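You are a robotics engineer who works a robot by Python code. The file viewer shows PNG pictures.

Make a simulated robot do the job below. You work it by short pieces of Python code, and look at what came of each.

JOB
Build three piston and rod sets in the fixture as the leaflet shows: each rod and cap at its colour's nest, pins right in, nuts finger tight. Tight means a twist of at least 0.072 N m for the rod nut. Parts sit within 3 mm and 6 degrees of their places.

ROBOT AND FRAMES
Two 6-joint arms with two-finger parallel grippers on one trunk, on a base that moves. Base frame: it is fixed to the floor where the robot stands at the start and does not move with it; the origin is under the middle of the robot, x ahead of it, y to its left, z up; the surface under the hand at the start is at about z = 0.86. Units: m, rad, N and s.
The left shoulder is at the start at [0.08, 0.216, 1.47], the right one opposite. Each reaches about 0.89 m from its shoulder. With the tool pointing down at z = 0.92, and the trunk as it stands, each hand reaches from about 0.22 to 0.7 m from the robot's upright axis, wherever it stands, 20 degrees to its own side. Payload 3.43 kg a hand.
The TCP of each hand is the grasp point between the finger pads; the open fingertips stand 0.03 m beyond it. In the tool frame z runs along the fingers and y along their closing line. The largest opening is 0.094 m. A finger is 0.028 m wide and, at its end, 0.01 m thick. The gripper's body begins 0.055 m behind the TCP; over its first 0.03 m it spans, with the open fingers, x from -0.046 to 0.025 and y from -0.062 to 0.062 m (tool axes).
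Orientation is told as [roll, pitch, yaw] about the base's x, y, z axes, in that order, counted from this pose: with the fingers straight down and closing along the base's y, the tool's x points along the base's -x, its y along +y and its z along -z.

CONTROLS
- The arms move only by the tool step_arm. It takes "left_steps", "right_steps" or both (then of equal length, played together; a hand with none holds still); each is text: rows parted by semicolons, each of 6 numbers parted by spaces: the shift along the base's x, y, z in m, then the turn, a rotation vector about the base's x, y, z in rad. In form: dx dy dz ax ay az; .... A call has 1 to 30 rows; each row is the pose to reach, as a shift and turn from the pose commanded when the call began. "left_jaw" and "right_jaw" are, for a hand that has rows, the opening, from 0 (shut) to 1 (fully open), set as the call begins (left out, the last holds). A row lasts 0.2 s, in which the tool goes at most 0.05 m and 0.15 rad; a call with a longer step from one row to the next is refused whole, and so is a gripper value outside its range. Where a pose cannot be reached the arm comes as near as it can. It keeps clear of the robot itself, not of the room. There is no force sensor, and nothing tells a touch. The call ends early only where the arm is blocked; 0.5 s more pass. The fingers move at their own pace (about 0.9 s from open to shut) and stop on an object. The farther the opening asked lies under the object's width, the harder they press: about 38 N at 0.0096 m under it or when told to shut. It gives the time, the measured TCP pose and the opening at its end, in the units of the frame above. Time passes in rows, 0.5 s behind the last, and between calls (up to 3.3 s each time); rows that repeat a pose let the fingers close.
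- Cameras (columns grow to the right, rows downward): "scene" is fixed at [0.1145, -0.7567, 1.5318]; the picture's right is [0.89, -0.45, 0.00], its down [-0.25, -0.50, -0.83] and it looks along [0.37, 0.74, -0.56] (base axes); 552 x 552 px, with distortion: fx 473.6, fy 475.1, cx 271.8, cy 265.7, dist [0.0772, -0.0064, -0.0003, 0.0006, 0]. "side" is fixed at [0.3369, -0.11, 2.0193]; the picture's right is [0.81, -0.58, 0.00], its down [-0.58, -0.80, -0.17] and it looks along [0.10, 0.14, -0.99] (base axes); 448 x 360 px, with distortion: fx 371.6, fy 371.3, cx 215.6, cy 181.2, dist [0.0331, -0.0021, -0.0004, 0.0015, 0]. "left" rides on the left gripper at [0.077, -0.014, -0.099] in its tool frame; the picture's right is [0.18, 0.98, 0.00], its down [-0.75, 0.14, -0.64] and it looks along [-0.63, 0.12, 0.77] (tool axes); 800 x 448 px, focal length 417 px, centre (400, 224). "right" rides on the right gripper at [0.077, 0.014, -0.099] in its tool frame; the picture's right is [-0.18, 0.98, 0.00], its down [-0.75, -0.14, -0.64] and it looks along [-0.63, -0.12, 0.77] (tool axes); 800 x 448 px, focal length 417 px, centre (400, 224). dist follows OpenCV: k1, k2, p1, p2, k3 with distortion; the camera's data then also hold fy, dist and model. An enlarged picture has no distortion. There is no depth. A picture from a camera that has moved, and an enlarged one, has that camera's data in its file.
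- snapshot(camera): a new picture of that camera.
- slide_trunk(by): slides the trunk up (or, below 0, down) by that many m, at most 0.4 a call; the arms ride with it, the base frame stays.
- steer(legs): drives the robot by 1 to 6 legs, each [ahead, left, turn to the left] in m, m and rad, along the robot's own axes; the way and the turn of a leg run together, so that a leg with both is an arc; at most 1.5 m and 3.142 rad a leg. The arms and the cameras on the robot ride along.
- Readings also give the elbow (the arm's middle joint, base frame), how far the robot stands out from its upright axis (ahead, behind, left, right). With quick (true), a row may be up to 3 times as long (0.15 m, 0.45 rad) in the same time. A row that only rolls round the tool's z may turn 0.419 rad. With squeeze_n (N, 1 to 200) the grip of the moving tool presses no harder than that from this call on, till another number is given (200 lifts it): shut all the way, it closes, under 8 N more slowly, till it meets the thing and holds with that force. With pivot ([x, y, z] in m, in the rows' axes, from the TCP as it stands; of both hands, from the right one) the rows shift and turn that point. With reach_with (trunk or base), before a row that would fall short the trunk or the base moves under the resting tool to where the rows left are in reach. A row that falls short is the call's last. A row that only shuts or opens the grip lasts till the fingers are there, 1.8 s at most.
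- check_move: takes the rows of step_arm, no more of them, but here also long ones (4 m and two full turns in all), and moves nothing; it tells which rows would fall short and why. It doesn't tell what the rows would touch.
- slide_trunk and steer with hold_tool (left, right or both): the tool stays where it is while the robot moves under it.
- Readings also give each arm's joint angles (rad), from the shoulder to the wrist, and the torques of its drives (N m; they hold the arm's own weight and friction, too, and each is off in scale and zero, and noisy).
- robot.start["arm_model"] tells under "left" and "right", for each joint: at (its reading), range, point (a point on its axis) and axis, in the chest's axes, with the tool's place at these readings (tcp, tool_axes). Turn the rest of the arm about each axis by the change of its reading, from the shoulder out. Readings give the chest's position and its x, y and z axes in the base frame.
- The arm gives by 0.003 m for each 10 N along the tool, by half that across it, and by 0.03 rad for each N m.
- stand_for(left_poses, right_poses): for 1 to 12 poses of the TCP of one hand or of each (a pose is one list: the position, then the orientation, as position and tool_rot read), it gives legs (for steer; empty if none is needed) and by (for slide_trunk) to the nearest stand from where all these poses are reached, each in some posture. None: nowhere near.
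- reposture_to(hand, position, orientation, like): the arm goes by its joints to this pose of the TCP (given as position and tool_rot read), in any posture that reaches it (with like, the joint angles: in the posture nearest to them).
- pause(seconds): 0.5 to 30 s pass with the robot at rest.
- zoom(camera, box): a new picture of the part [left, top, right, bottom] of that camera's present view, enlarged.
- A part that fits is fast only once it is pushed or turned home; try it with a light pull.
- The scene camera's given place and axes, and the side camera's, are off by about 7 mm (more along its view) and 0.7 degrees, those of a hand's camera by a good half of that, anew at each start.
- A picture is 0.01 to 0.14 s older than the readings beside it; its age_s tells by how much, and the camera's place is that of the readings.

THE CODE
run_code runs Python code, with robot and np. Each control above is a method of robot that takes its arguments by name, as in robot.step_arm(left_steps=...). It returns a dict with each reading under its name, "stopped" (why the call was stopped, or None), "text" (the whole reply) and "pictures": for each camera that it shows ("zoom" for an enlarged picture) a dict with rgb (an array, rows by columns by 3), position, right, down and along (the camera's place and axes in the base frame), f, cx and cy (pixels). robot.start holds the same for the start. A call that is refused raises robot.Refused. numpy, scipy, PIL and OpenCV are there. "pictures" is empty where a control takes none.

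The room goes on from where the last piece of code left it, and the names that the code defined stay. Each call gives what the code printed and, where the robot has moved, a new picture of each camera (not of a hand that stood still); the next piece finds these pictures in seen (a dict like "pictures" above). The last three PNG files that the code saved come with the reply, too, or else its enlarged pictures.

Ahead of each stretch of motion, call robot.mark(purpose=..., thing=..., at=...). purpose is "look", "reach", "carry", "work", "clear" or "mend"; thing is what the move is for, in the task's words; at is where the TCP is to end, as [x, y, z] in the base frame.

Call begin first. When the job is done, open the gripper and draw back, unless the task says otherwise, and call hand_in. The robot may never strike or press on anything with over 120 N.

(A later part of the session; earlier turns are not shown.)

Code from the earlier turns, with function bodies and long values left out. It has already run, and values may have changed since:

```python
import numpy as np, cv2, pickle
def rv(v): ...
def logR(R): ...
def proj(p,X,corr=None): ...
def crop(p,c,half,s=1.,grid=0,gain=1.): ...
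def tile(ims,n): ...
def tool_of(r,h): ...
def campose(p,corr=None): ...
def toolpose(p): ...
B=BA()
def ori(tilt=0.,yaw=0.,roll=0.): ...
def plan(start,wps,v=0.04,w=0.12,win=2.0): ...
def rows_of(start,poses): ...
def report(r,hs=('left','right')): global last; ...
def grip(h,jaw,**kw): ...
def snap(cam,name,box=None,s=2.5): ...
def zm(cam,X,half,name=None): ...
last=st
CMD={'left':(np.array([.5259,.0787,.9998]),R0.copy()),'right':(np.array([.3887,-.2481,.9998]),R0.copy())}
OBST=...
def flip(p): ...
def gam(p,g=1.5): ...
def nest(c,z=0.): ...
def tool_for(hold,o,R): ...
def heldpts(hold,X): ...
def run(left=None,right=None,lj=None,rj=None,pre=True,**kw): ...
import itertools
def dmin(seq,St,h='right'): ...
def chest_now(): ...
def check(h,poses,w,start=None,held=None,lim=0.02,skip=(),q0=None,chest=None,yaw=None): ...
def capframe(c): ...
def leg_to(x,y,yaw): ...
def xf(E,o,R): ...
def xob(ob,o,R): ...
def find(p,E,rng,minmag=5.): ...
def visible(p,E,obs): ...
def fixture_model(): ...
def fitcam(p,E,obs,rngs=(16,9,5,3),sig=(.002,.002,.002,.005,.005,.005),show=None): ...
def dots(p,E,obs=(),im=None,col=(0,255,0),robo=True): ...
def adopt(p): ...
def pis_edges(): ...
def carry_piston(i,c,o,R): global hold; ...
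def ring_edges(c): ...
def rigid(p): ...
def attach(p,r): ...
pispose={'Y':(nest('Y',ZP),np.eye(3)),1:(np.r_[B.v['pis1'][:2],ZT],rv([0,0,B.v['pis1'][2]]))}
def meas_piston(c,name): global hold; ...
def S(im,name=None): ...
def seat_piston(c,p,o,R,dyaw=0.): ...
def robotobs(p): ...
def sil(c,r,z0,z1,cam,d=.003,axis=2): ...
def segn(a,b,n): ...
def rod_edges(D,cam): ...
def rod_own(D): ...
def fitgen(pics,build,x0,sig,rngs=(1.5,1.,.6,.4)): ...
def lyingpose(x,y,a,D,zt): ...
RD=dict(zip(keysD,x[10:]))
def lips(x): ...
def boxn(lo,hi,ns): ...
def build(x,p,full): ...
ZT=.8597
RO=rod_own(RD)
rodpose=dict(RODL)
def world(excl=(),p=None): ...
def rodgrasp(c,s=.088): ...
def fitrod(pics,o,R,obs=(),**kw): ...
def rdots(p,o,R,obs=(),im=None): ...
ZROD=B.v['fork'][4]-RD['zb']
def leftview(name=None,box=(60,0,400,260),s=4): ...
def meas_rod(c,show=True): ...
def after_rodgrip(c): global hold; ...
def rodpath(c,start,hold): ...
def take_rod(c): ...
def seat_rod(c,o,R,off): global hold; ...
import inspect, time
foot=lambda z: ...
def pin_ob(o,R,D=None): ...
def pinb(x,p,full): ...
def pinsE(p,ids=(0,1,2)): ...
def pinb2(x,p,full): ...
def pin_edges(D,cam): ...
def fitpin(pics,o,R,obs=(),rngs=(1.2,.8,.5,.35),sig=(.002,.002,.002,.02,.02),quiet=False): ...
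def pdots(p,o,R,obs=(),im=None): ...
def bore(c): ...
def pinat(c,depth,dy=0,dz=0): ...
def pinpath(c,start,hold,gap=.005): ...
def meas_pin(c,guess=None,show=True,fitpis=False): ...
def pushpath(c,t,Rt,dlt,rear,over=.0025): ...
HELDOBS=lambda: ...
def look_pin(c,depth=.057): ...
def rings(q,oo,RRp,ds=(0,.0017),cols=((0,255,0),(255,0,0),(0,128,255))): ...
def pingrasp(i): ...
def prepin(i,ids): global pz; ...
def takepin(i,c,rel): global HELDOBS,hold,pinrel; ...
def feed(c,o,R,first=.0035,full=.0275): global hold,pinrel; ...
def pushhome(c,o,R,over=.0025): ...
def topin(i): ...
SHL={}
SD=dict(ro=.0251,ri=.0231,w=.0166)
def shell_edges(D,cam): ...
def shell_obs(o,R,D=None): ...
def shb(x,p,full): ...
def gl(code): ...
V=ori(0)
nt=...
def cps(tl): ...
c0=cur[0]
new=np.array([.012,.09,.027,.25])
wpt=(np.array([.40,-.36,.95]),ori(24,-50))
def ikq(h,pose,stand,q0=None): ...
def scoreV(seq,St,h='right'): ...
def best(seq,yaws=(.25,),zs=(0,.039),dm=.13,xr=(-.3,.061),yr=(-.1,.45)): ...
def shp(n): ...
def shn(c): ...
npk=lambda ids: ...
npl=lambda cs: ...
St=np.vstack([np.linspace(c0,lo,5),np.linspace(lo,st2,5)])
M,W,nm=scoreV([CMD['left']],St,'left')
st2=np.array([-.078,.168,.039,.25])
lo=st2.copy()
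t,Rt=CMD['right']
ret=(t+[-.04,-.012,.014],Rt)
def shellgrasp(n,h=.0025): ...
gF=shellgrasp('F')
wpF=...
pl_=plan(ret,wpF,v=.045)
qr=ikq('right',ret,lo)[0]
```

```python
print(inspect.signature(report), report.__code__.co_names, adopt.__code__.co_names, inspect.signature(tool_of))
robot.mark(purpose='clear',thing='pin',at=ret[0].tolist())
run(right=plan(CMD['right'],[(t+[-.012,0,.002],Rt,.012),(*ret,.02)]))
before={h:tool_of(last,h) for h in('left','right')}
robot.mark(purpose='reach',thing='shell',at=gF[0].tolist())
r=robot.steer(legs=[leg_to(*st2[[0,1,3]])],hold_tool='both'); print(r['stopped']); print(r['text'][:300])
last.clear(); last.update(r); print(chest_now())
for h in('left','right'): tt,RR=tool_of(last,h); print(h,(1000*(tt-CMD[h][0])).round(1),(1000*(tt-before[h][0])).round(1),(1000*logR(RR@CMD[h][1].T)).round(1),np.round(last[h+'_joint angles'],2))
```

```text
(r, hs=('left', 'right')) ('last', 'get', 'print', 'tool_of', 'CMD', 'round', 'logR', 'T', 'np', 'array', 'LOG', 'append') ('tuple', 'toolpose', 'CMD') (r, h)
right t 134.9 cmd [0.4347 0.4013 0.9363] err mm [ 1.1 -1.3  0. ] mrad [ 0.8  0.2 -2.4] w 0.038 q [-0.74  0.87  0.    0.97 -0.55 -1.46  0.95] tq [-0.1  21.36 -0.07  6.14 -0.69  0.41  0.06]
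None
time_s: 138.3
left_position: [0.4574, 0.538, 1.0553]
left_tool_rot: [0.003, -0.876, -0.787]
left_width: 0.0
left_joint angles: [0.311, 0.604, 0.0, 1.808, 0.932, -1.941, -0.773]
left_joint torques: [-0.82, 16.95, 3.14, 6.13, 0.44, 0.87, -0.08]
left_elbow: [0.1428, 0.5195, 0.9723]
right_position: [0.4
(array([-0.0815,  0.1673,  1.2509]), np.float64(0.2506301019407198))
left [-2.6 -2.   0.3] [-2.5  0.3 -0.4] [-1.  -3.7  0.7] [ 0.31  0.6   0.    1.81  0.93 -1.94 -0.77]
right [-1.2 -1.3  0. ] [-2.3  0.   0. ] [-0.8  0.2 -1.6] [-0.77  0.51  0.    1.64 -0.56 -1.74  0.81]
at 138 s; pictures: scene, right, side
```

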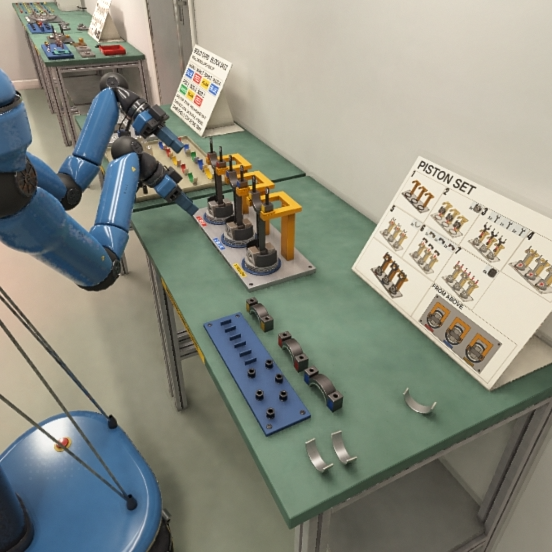

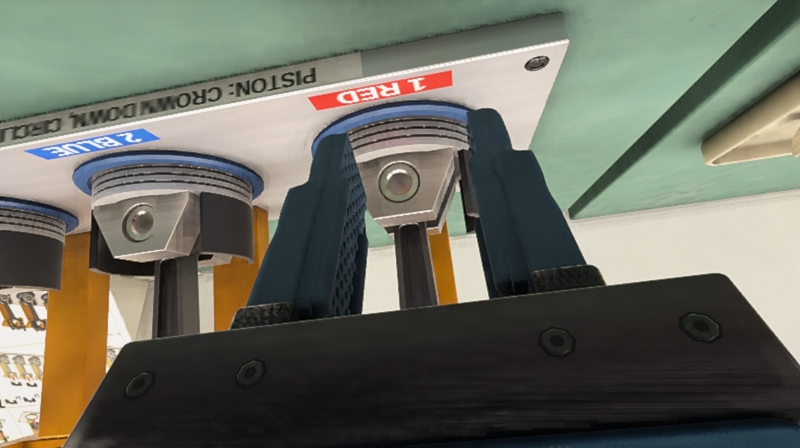

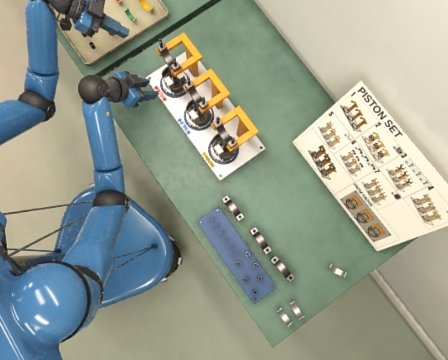

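```python
pr=snap('right','Rv',[0,0,700,320],2.8); WE,WO=world(p=pr); fitcam(pr,WE,WO,rngs=(20,12,8,5,3))
py=zm('right',bore('R')[0],.02); py['err']=pr['err']; sc=zm('scene',bore('R')[0],.03); s3=crop(gam(sc,1.3),proj(sc,bore('R')[0]),(56,56),4)
S(tile([rings(flip(gam(py,1.3)),*pispose['R'],ds=(0,.0017,.0034)),np.hstack([s3['rgb'],rings(s3,*pispose['R'],ds=(0,.0017,.0034))])],2))
adopt(pr); print(CMD['right'][0], np.degrees(logR(CMD['right'][1]@ori(38).T)))
CMD['left']=tool_of(last,'left')
```

```text
fitcam n 593 med 0.58 true-read [ 1.1  0.5  0.2  0.7  9.6 -2.3] true-cmd [-0.5 -0.2 -0.   0.4  9.2 -3.8] sd [0.2 0.1 0.1 0.5 1.6 0.9]
[0.4342 0.4011 0.9363] [ 0.0232  0.528  -0.2163]
at 138 s; pictures: v070.png
```

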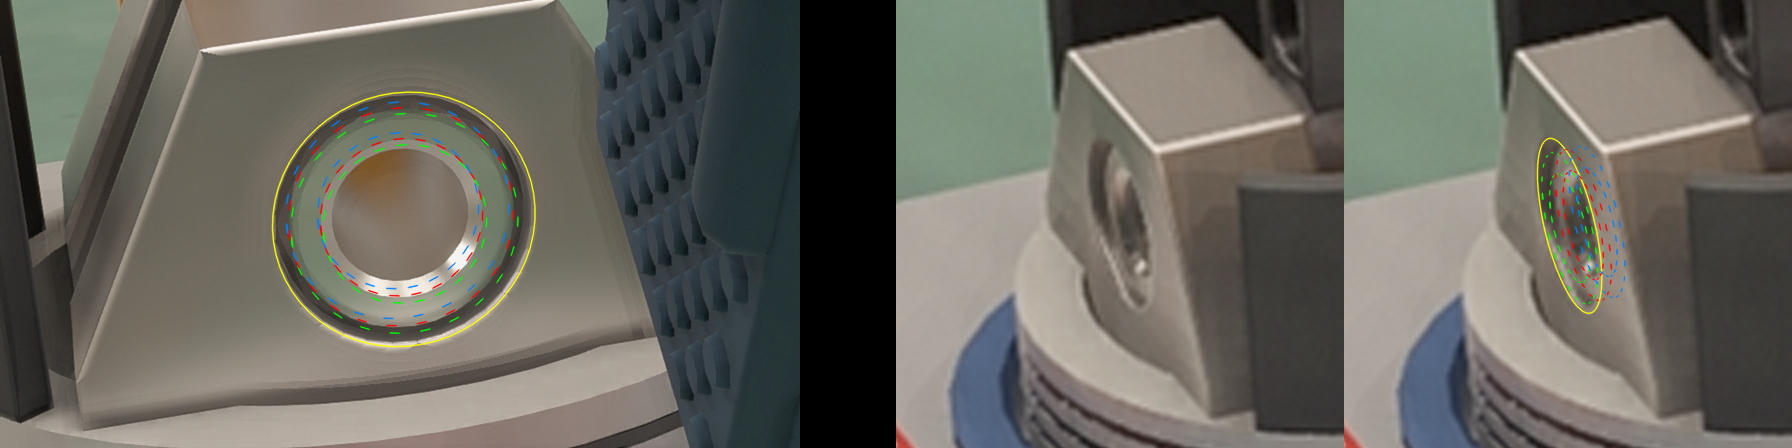

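```python
CMD['right']=(CMD['right'][0],rv([.0002,.003,-.002])@ori(38))
pl_=plan(CMD['right'],wpF,v=.045); check('right',pl_,.028)
run(right=pl_,rj=.30)
def sdots(p,o,R,obs=(),im=None): return dots(p,xf(shell_edges(SD,R.T@(campose(p)[0]-o)),o,R),list(obs)+shell_obs(o,R),im=im)
SD.update(ro=.02515,ri=.0231,w=.0165)
pr=snap('right','Rs',[240,0,560,320],4); sc=zm('scene',SHL['F'][0],.04)
s3=crop(gam(sc,1.3),proj(sc,SHL['F'][0]),(160,160),3)
S(sdots(flip(gam(pr,1.3)),*SHL['F'])); S(sdots(s3,*SHL['F']))
```

```text
25 rows; ik err 0.0000 margin 0.06 maxdq 0.20 q [ 0.83  1.01  0.    0.71 -0.   -1.72  0.55] | finger-shF8 5.9@25, finger-shF3 5.9@25, finger-shF4 6.3@25, finger-shF7 6.3@25, finger-shF2 6.3@25, finger-table 6.5@25, finger-shF9 6.6@25, finger-shF6 7.3@25, finger-shF5 7.3@25, finger-shF1 8.0@24, finger-shF0 8.6@22, finger-shF10 8.7@25, finger-shF11 10.7@25, finger-pisY 11.2@9
right t 143.7 cmd [ 0.5882 -0.3779  0.8962] err mm [-0.8 -1.1  0.3] mrad [-1.3  0.5 -0. ] w 0.0279 q [ 0.84  1.    0.    0.73  0.   -1.73  0.55] tq [ 0.49 21.51  0.    5.82  0.02  0.05  0.02]
at 144 s; pictures: scene, right, side, v071.png, v072.png
```

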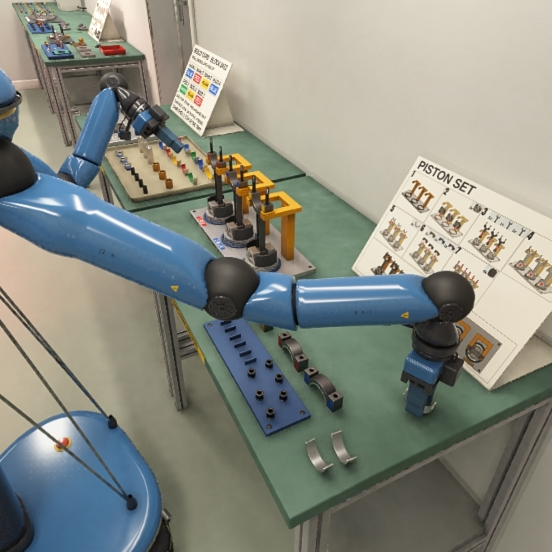

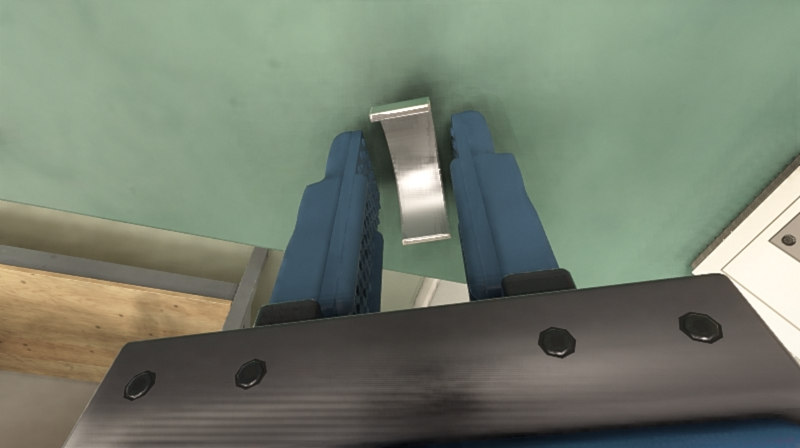

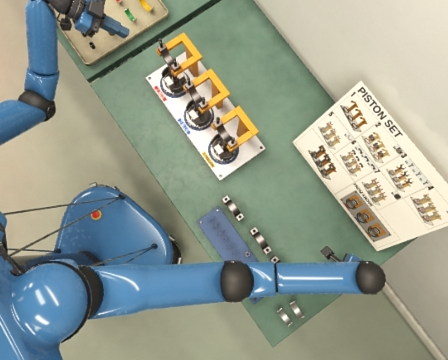

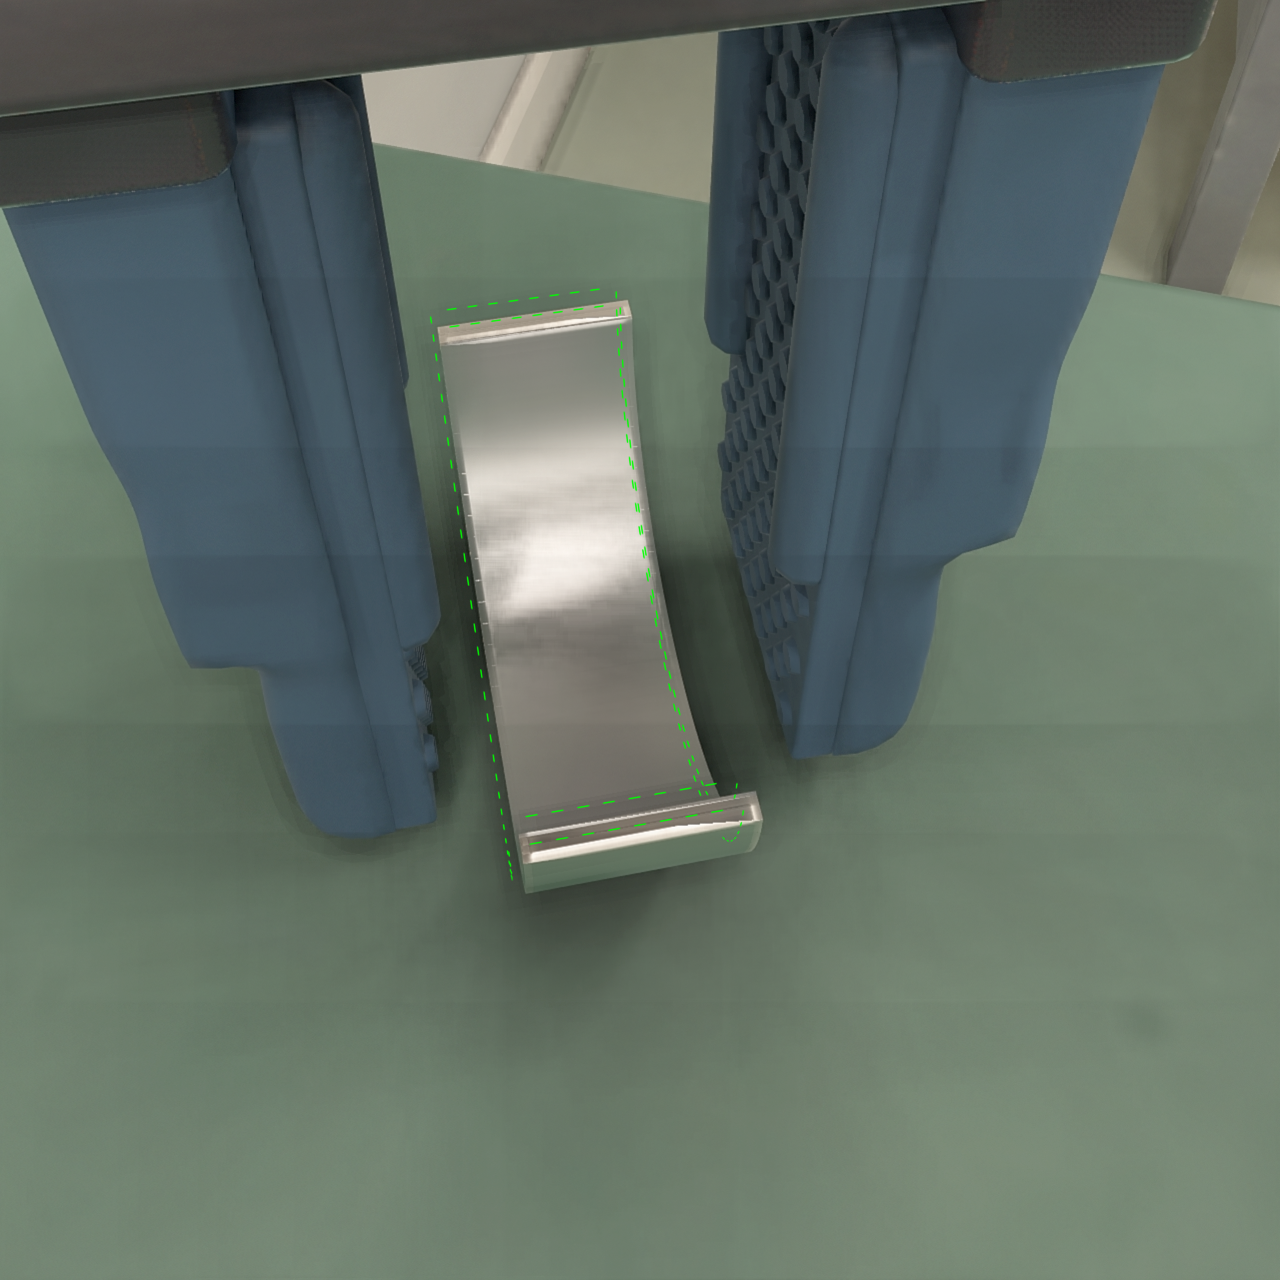

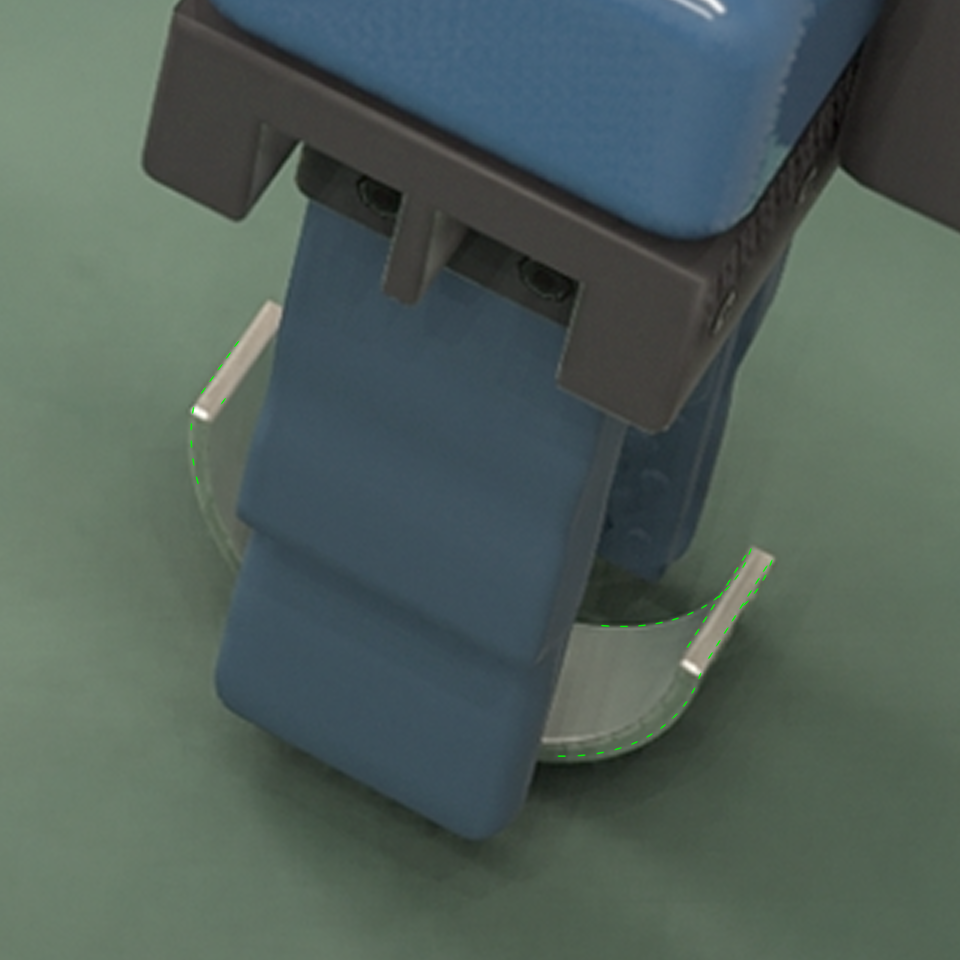

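```python
def fitshell(pics,o,R,obs=(),rngs=(2.,1.2,.7,.45,.3),sig=(.002,.002,.002,.02,.02,.02),quiet=False):
    E0={id(p):shell_edges(SD,R.T@(campose(p)[0]-o)) for p in pics}
    pose=lambda x:(o+x[:3],rv(x[3:])@R)
    x,sd=fitgen(pics,lambda x,p,full:(xf(E0[id(p)],*pose(x)),list(obs)+shell_obs(*pose(x)) if full else []),np.zeros(6),sig,rngs)
    if not quiet: print('shell shift',(1000*x).round(2),'sd',(1000*sd).round(2))
    return pose(x)
def shell_edges(D,cam):
    ro,ri,h=D['ro'],D['ri'],D['w']/2; sx=np.sign(cam[0]); E=[]
    def ar(x,r,n,a0=.06,a1=np.pi-.06):
        t=np.linspace(a0,a1,n); return np.c_[np.full(n,x),r*np.cos(t),-r*np.sin(t),np.zeros(n),-np.sin(t),-np.cos(t)]
    for s in(1,-1):
        E+=[segn([-h+.001,s*ro,0],[h-.001,s*ro,0],8),segn([-h+.001,s*ri,0],[h-.001,s*ri,0],8),segn([h,s*ro,0],[h,s*ri,0],2),segn([-h,s*ro,0],[-h,s*ri,0],2)]
    if abs(cam[0])<.03: E+=[ar(h,ri,30),ar(-h,ri,30)]
    else: E+=[ar(sx*h,ro,36),ar(-sx*h,ri,36),ar(-sx*h,ro,36)]
    return np.vstack(E)
tt,RR=toolpose(pr)
for w_ in(.0165,.017):
    SD['w']=w_; o,R=fitshell([pr],SHL['F'][0]+RR@[.0007,-.0009,.0007],SHL['F'][1],sig=(.001,.001,.001,.003,.003,.01)); print(w_,'shell in tool',(1000*RR.T@(o-tt)).round(2))
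S(sdots(flip(gam(pr,1.3)),o,R))
```

```text
shell shift [-0.62  2.27  3.21 35.9  23.96  4.64] sd [0.13 0.27 0.49 7.   3.58 1.74]
0.0165 shell in tool [3.09 0.82 8.94]
shell shift [-0.03  0.27 -0.19 -2.43  2.05  6.72] sd [0.07 0.18 0.31 4.54 3.61 1.45]
0.017 shell in tool [ 1.03  0.51 12.34]
at 144 s; pictures: v073.png
```

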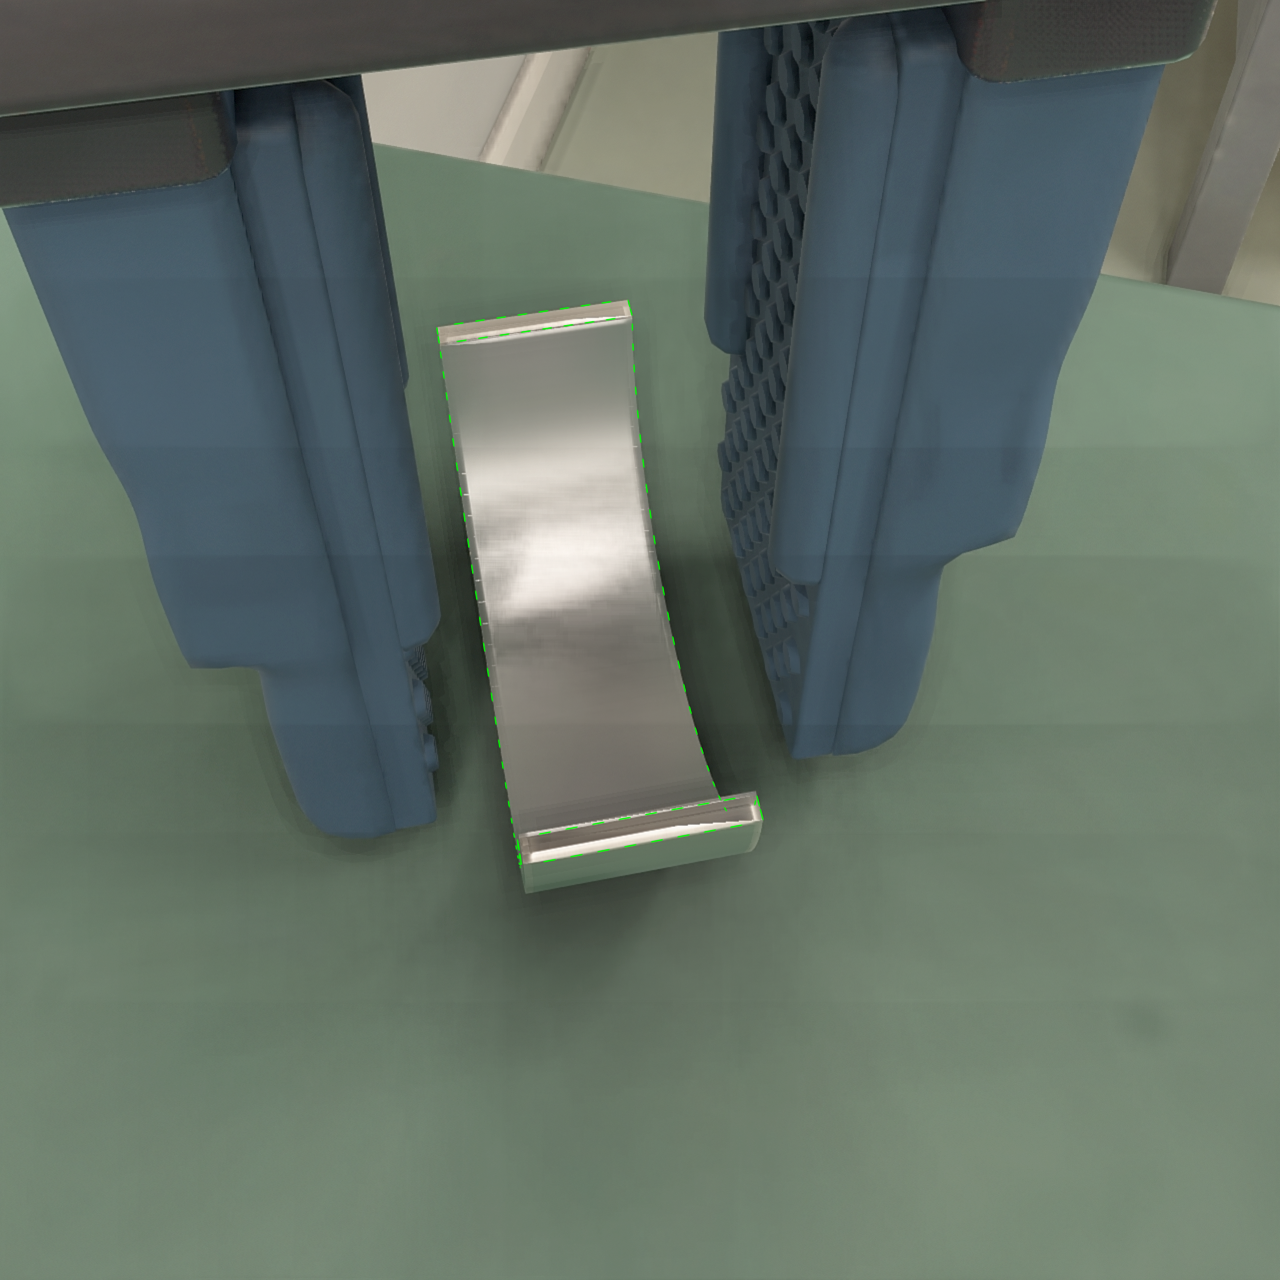

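```python
t,Rt=CMD['right']; rel=RR.T@(o-tt); tg=t+Rt@[rel[0],rel[1],rel[2]+.02515-.03-.0023]
run(right=[(t*.4+tg*.6,Rt),(tg,Rt)])
grip('right',0.,squeeze_n=20)
pr=snap('right','Rs',[240,0,560,320],4); tt,RR=toolpose(pr)
o,R=fitshell([pr],tt+RR@[0,0,.00715],SHL['F'][1],sig=(.001,.001,.001,.01,.01,.01),rngs=(1.2,.7,.45,.3)); print('shell in tool',(1000*RR.T@(o-tt)).round(2),np.degrees(logR(RR.T@R@(ori(0,-90).T).T)).round(2))
sc=zm('scene',SHL['F'][0],.04); s3=crop(gam(sc,1.3),proj(sc,SHL['F'][0]),(160,160),3)
S(tile([cv2.resize(sdots(flip(gam(pr,1.3)),o,R),None,fx=.75,fy=.75),sdots(s3,*SHL['F'])],2))
```

```text
right t 144.4 cmd [ 0.5883 -0.3767  0.891 ] err mm [-0.1 -1.   1.5] mrad [-0.5 -1.3 -0. ] w 0.0279 q [ 0.83  1.    0.    0.73  0.   -1.72  0.55] tq [ 0.83 21.76 -0.02  5.32  0.    0.12  0.  ]
right t 145.9 cmd [ 0.5883 -0.3767  0.891 ] err mm [-0.1 -0.7  1.9] mrad [-1.3  0.5 -0. ] w 0.0169 q [ 0.83  1.    0.    0.73  0.   -1.72  0.55] tq [ 0.34 21.66 -0.01  5.54  0.01 -0.01  0.06]
shell shift [ 0.25  0.17 -0.24 -0.55  8.54  4.55] sd [ 0.16  0.43  0.68  7.85 12.79  4.31]
shell in tool [0.05 0.3  7.39] [ 0.43  0.25 -0.21]
at 146 s; pictures: scene, right, side, v074.png
```

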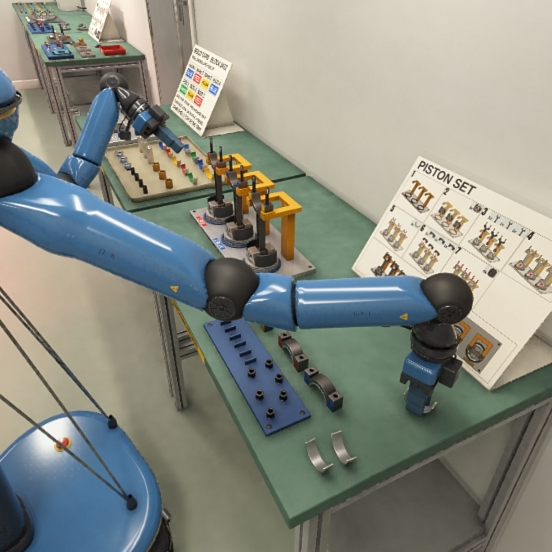

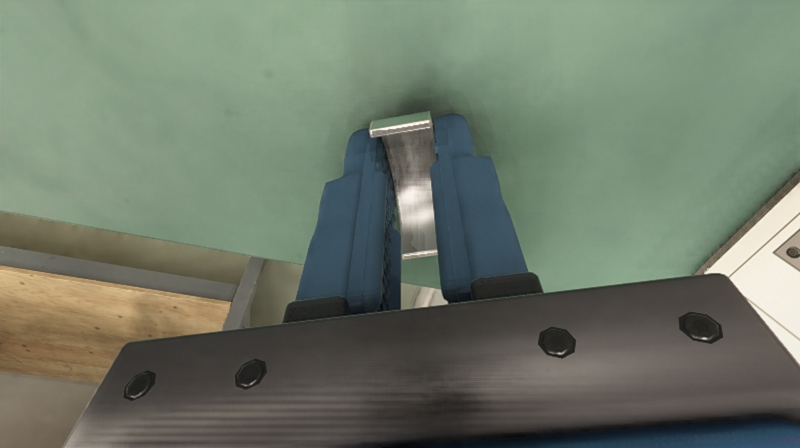

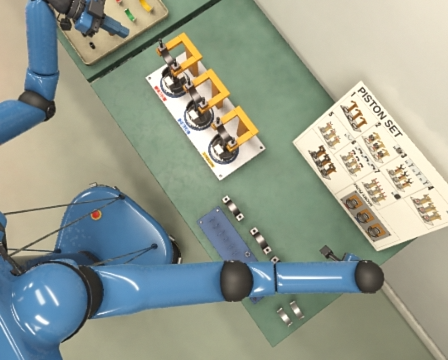

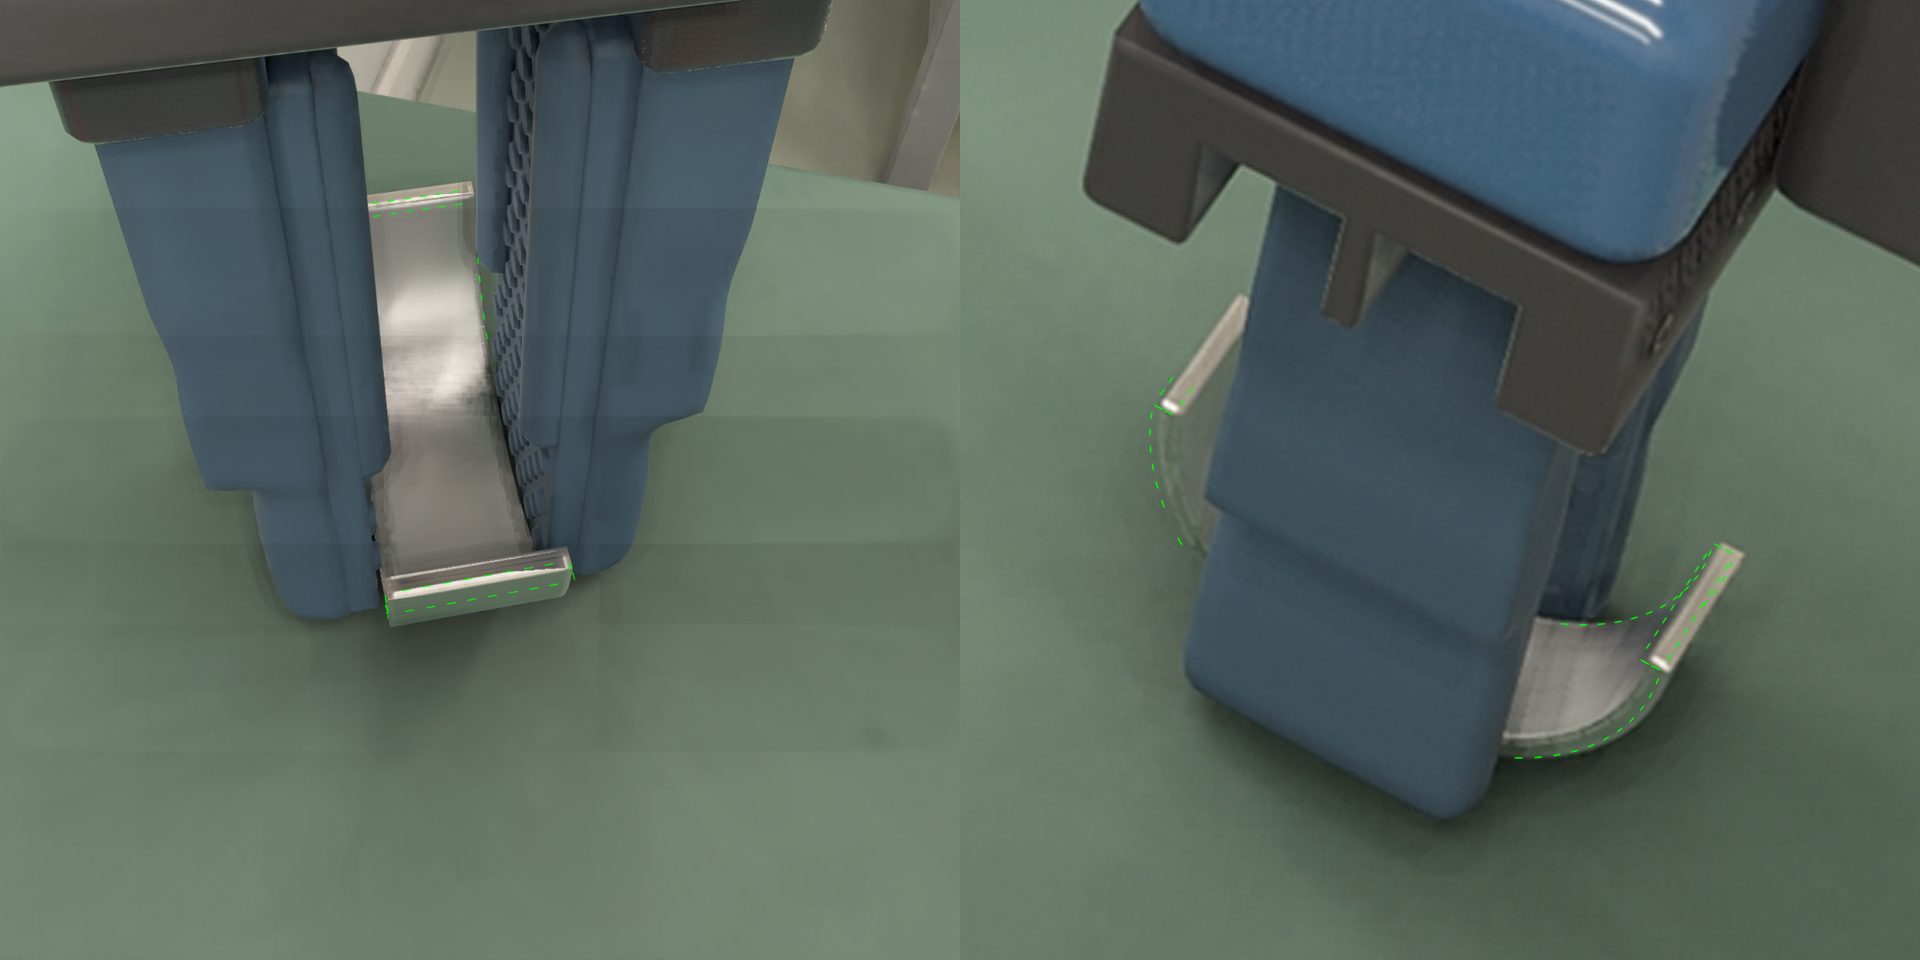

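```python
o,R=fitshell([pr],tt+RR@[-.0007,.0002,.0058],SHL['F'][1],sig=(.001,.001,.001,.01,.01,.01),rngs=(.8,.6,.45,.3)); print('shell in tool',(1000*RR.T@(o-tt)).round(2),np.degrees(logR(RR.T@R@ori(0,-90))).round(2))
o2,R2=fitshell([sc],*SHL['F'],sig=(.001,.001,.0002,.01,.005,.01),rngs=(1.2,.8,.6,.45)); print((1000*RR.T@(o2-tt)).round(2))
S(tile([cv2.resize(sdots(flip(gam(pr,1.3)),o,R),None,fx=.75,fy=.75),sdots(s3,o2,R2)],2))
```

```text
shell shift [ 0.14 -0.06 -0.9   1.29  9.68  3.29] sd [ 0.12  0.34  0.49  5.58 10.68  3.66]
shell in tool [-0.82  0.3   6.7 ] [ 0.45  0.37 -0.14]
shell shift [ 0.66 -0.42  0.01  5.25 -0.42  5.29] sd [ 0.24  0.15  0.2  12.36  4.98  9.04]
[-2.05 -0.11  7.71]
at 146 s; pictures: v075.png
```

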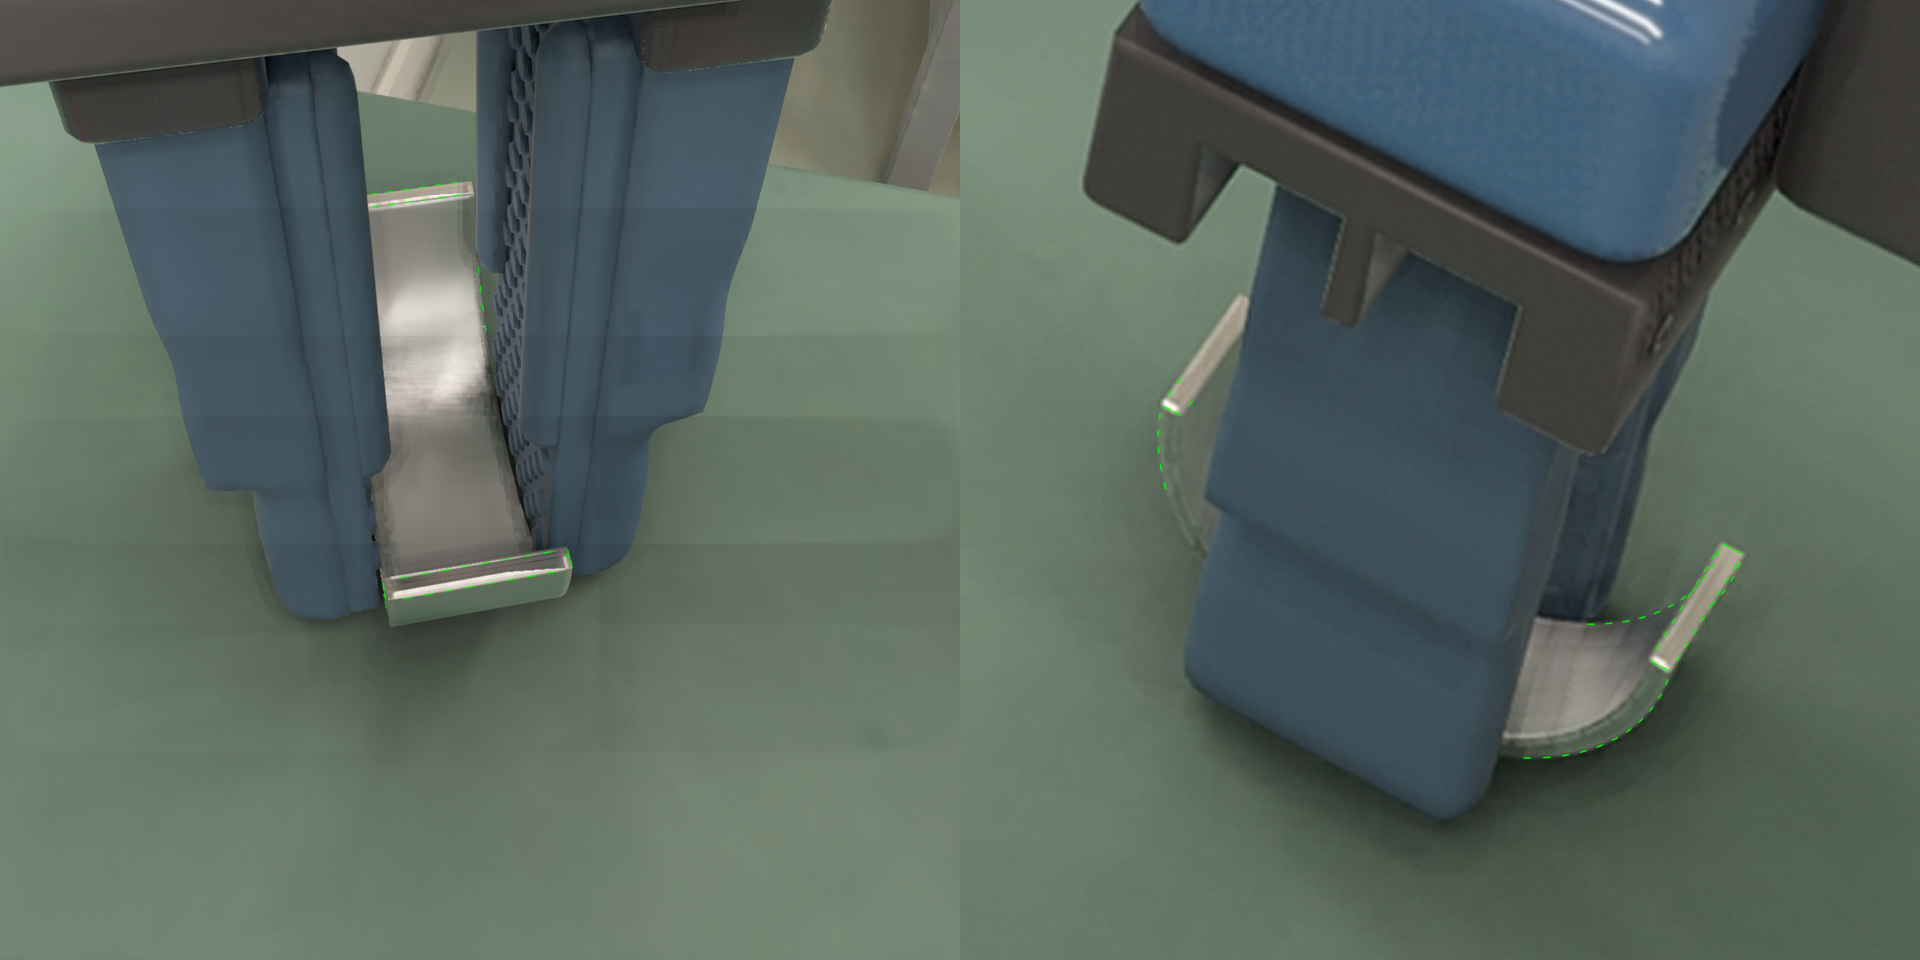

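```python
for k in [k for k in OBST if k.startswith('shF')]: OBST.pop(k)
shrel=(np.array([-.001,.0002,.0069]),ori(0,-90).T); hold=shrel
ZS=ZROD+RD['zs']
robot.mark(purpose='carry',thing='shell',at=tool_for(hold,nest('Y',ZS),np.eye(3))[0].tolist())
z0=chest_now()[0][2]; bt=tool_of(last,'right')
r=robot.slide_trunk(by=float(1.5075-z0),hold_tool='left'); print(r['stopped'],r['text'][:80]); last.clear(); last.update(r); print(chest_now())
dz=chest_now()[0][2]-z0; CMD['right']=(CMD['right'][0]+[0,0,dz],CMD['right'][1]); CMD['left']=tool_of(last,'left')
tt,RR=tool_of(last,'right'); print((1000*(tt-CMD['right'][0])).round(1),(1000*logR(RR@CMD['right'][1].T)).round(1),last['right_width'],CMD['left'][0])
def lean(tl,R): return rv([0,-np.radians(tl),0])@R
sp=np.array([[x_,.02515*np.cos(a_),-.02515*np.sin(a_)] for x_ in(-.0085,.0085) for a_ in np.linspace(0,np.pi,13)])
for c in 'YBR':
    OBST.pop('rodB'+c,None)
    for j,b_ in enumerate(RO[4:]):
        if b_[0]=='box': OBST['rodB%s%d'%(c,j)]=xob(b_,*rodpose[c])
def shellpath(c,start,up=.012):
    hv=tool_for(hold,rodpose[c][0]+[0,0,RD['zs']+up],np.eye(3)); return [(hv[0]+[-.062,-.03,-.002],lean(15,hv[1])),(hv[0]+[-.046,0,.001],lean(9,hv[1]),.02),(hv[0]+[-.022,0,.001],lean(3,hv[1]),.012),(*hv,.008)]
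pl_=plan(CMD['right'],[([.55,-.2,1.095],lean(8,ori(0,-78))),([.485,.0,1.07],lean(17,ori(0,-90)))]+shellpath('Y',CMD['right']),v=.045)
check('right',pl_,.017,held=heldpts(hold,sp)); st=np.array([[*chest_now()[0][:2],chest_now()[0][2]-1.469,chest_now()[1]]]); print(np.round([scoreV([q],st)[0][0] for q in pl_],2))
print(robot.check_move(right_steps=rows_of(CMD['right'],pl_))['text'])
```

```text
None time_s: 150.2
left_position: [0.4578, 0.5375, 1.0554]
left_tool_rot: [0.002, -0.
(array([-0.0804,  0.1665,  1.5062]), np.float64(0.2506053014586035))
[-1.1 -0.1  1.5] [-1.3  0.5 -0. ] 0.0169 [0.4578 0.5375 1.0554]
20 rows; ik err 0.0000 margin 0.07 maxdq 0.20 q [-0.04  0.45  0.    1.49  0.   -1.94  1.86] | held-rodBY7 3.6@19, held-rodBY1 3.6@19, held-studRY 4.9@18, held-studLY 4.9@18, finger-rodBY6 7.5@20, finger-rodBY5 7.5@20, held-rodBY12 7.7@20, held-rodBY6 7.7@20, finger-rodBY11 8.9@20, finger-rodBY4 9.0@20, finger-rodBY12 9.2@20, finger-rodBY10 9.8@20, held-rodBY11 9.9@20, held-rodBY5 9.9@20, finger-rodBY1 10.4@16, held-rodBY10 11.1@20, held-rodBY4 11.1@20, finger-rodBY7 11.9@15, held-rodBY0 12.3@20, held-rodBY9 12.3@20, held-rodBY3 12.3@20, finger-rodBY3 12.4@20, finger-rodBY9 12.5@20, held-forkRY 13.9@20, finger-forkLY 14.1@20, finger-forkRY 14.2@14, finger-rodBY0 14.3@20, held-forkLY 14.3@20, finger-studLY 15.0@17, finger-studRY 17.0@17
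[0.16 0.17 0.13 0.11 0.11 0.12 0.13 0.15 0.18 0.21 0.21 0.18 0.14 0.1  0.07 0.05 0.04 0.04 0.04 0.04]
every row is in reach
at 150 s; pictures: scene, right, side
```

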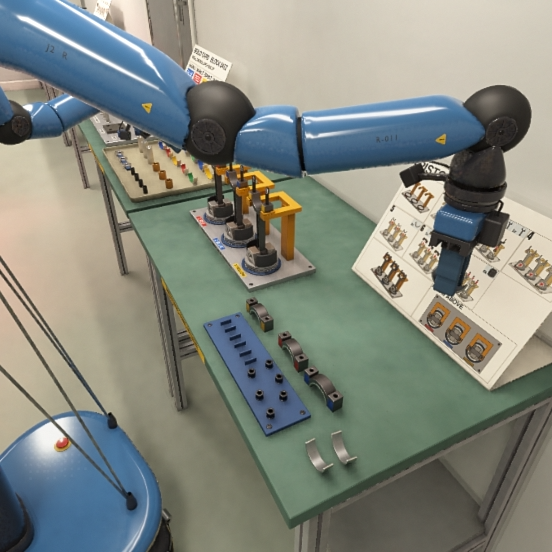

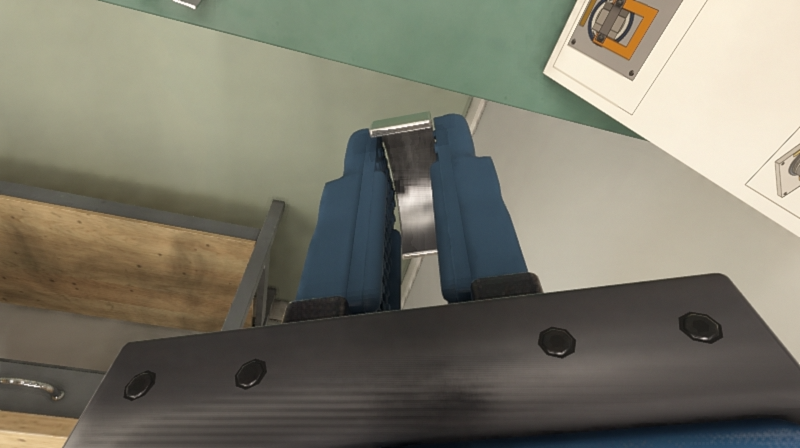

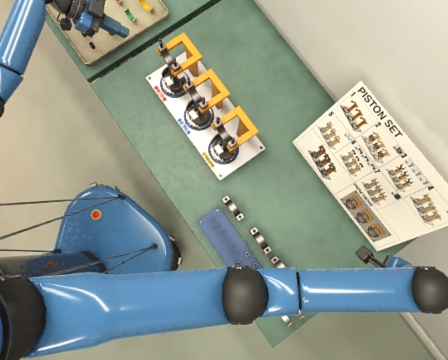

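```python
run(right=pl_)
def HELDOBS(): t,Rt=CMD['right']; return shell_obs(t+Rt@hold[0],Rt@hold[1])
def bigE(c,p): o,R=rodpose[c]; E=rod_edges(RD,R.T@(campose(p)[0]-o)); return E[E[:,2]>.1]
def meas_shell(c,guess=None,fitr=True,show=True):
    t,Rt=CMD['right']; o,R=guess or (t+Rt@hold[0],Rt@hold[1]); X=rodpose[c][0]+[0,0,RD['zs']]
    pr=snap('right','Rv',[120,0,720,330],3.2); WE,WO=world(p=pr); fitcam(pr,WE,WO+shell_obs(o,R),rngs=(20,12,8,5,3)); tt,RR=toolpose(pr)
    if guess is None: o,R=tt+RR@shrel[0],RR@shrel[1]
    pl=snap('left','Lv',[60,60,400,330],4); WE,WO=world(p=pl); fitcam(pl,WE,WO+shell_obs(o,R),rngs=(20,12,8,5,3,2))
    sc=zm('scene',X,.055)
    if fitr:
        WO=world(['rod'+c])[1]+shell_obs(o,R); rodpose[c]=fitrod([pr,pl,sc],*rodpose[c],obs=WO,sig=(.0005,.0005,.0002,.002,.004,.005),rngs=(1.2,.7,.4),cen=(0,0,.135))
    WO=world()[1]; o,R=fitshell([pr,pl,sc],o,R,WO,rngs=(1.2,.8,.5,.35),sig=(.001,.001,.001,.01,.01,.01))
    ro,Rr=rodpose[c]; d=Rr.T@(o-ro)-[0,0,RD['zs']]; print('shell - saddle',(1000*d).round(2),'turn',np.degrees(logR(Rr.T@R)).round(2),'in tool',(1000*RR.T@(o-tt)).round(1),'| rod',(1000*(ro+Rr@[0,0,RD['zs']]-nest(c,ZS))).round(1),np.degrees(logR(Rr)).round(2))
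    if show:
        ims=[]
        for q,half,s_ in((flip(gam(pr,1.3)),(260,330),1.25),(flip(gam(pl,1.3)),{'Y':(160,205),'B':(215,275),'R':(320,410)}[c],{'Y':2,'B':1.5,'R':1}[c]),(gam(sc,1.3),(160,205),2)):
            a=crop(q,proj(q,X),half,s_); ims.append(sdots(a,o,R,WO,im=rdots(a,ro,Rr,world(['rod'+c])[1]+shell_obs(o,R))))
        S(tile(ims,3))
    return o,R
o,R=meas_shell('Y')
```

```text
right t 154.5 cmd [0.5295 0.1205 1.071 ] err mm [-0.5 -0.7  3.5] mrad [-1.  -1.  -0.2] w 0.0169 q [-0.04  0.45  0.    1.5  -0.   -1.95  1.86] tq [ 0.   14.94 -0.05  5.69 -0.02 -0.03  0.06]
fitcam n 378 med 0.83 true-read [-0.4  0.9  0.2  2.1 -1.9  1.1] true-cmd [-1.   0.7  3.3 -0.2 -2.9 -0.8] sd [0.1 0.1 0.1 0.7 0.7 0.8]
fitcam n 1168 med 0.98 true-read [ 0.2  2.5 -0.5  0.   0.6 -4.1] true-cmd [ 0.7  2.4 -0.2  1.2 -0.3 -0.9] sd [0.3 0.3 0.1 0.3 0.6 0.5]
rod shift [ 0.1  -0.45  0.31 -0.71 -0.7  -5.33] sd [0.03 0.07 0.08 1.4  0.68 1.01]
shell shift [ 0.02 -0.26 -0.42  0.88  4.02  1.08] sd [0.1  0.15 0.22 4.95 7.61 3.04]
shell - saddle [-1.05  0.85 14.62] turn [0.08 0.11 0.32] in tool [-1.3  0.2  7.3] | rod [-0.  -0.7  0.3] [-0.04 -0.04 -0.31]
at 155 s; pictures: scene, right, side, v076.png
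```

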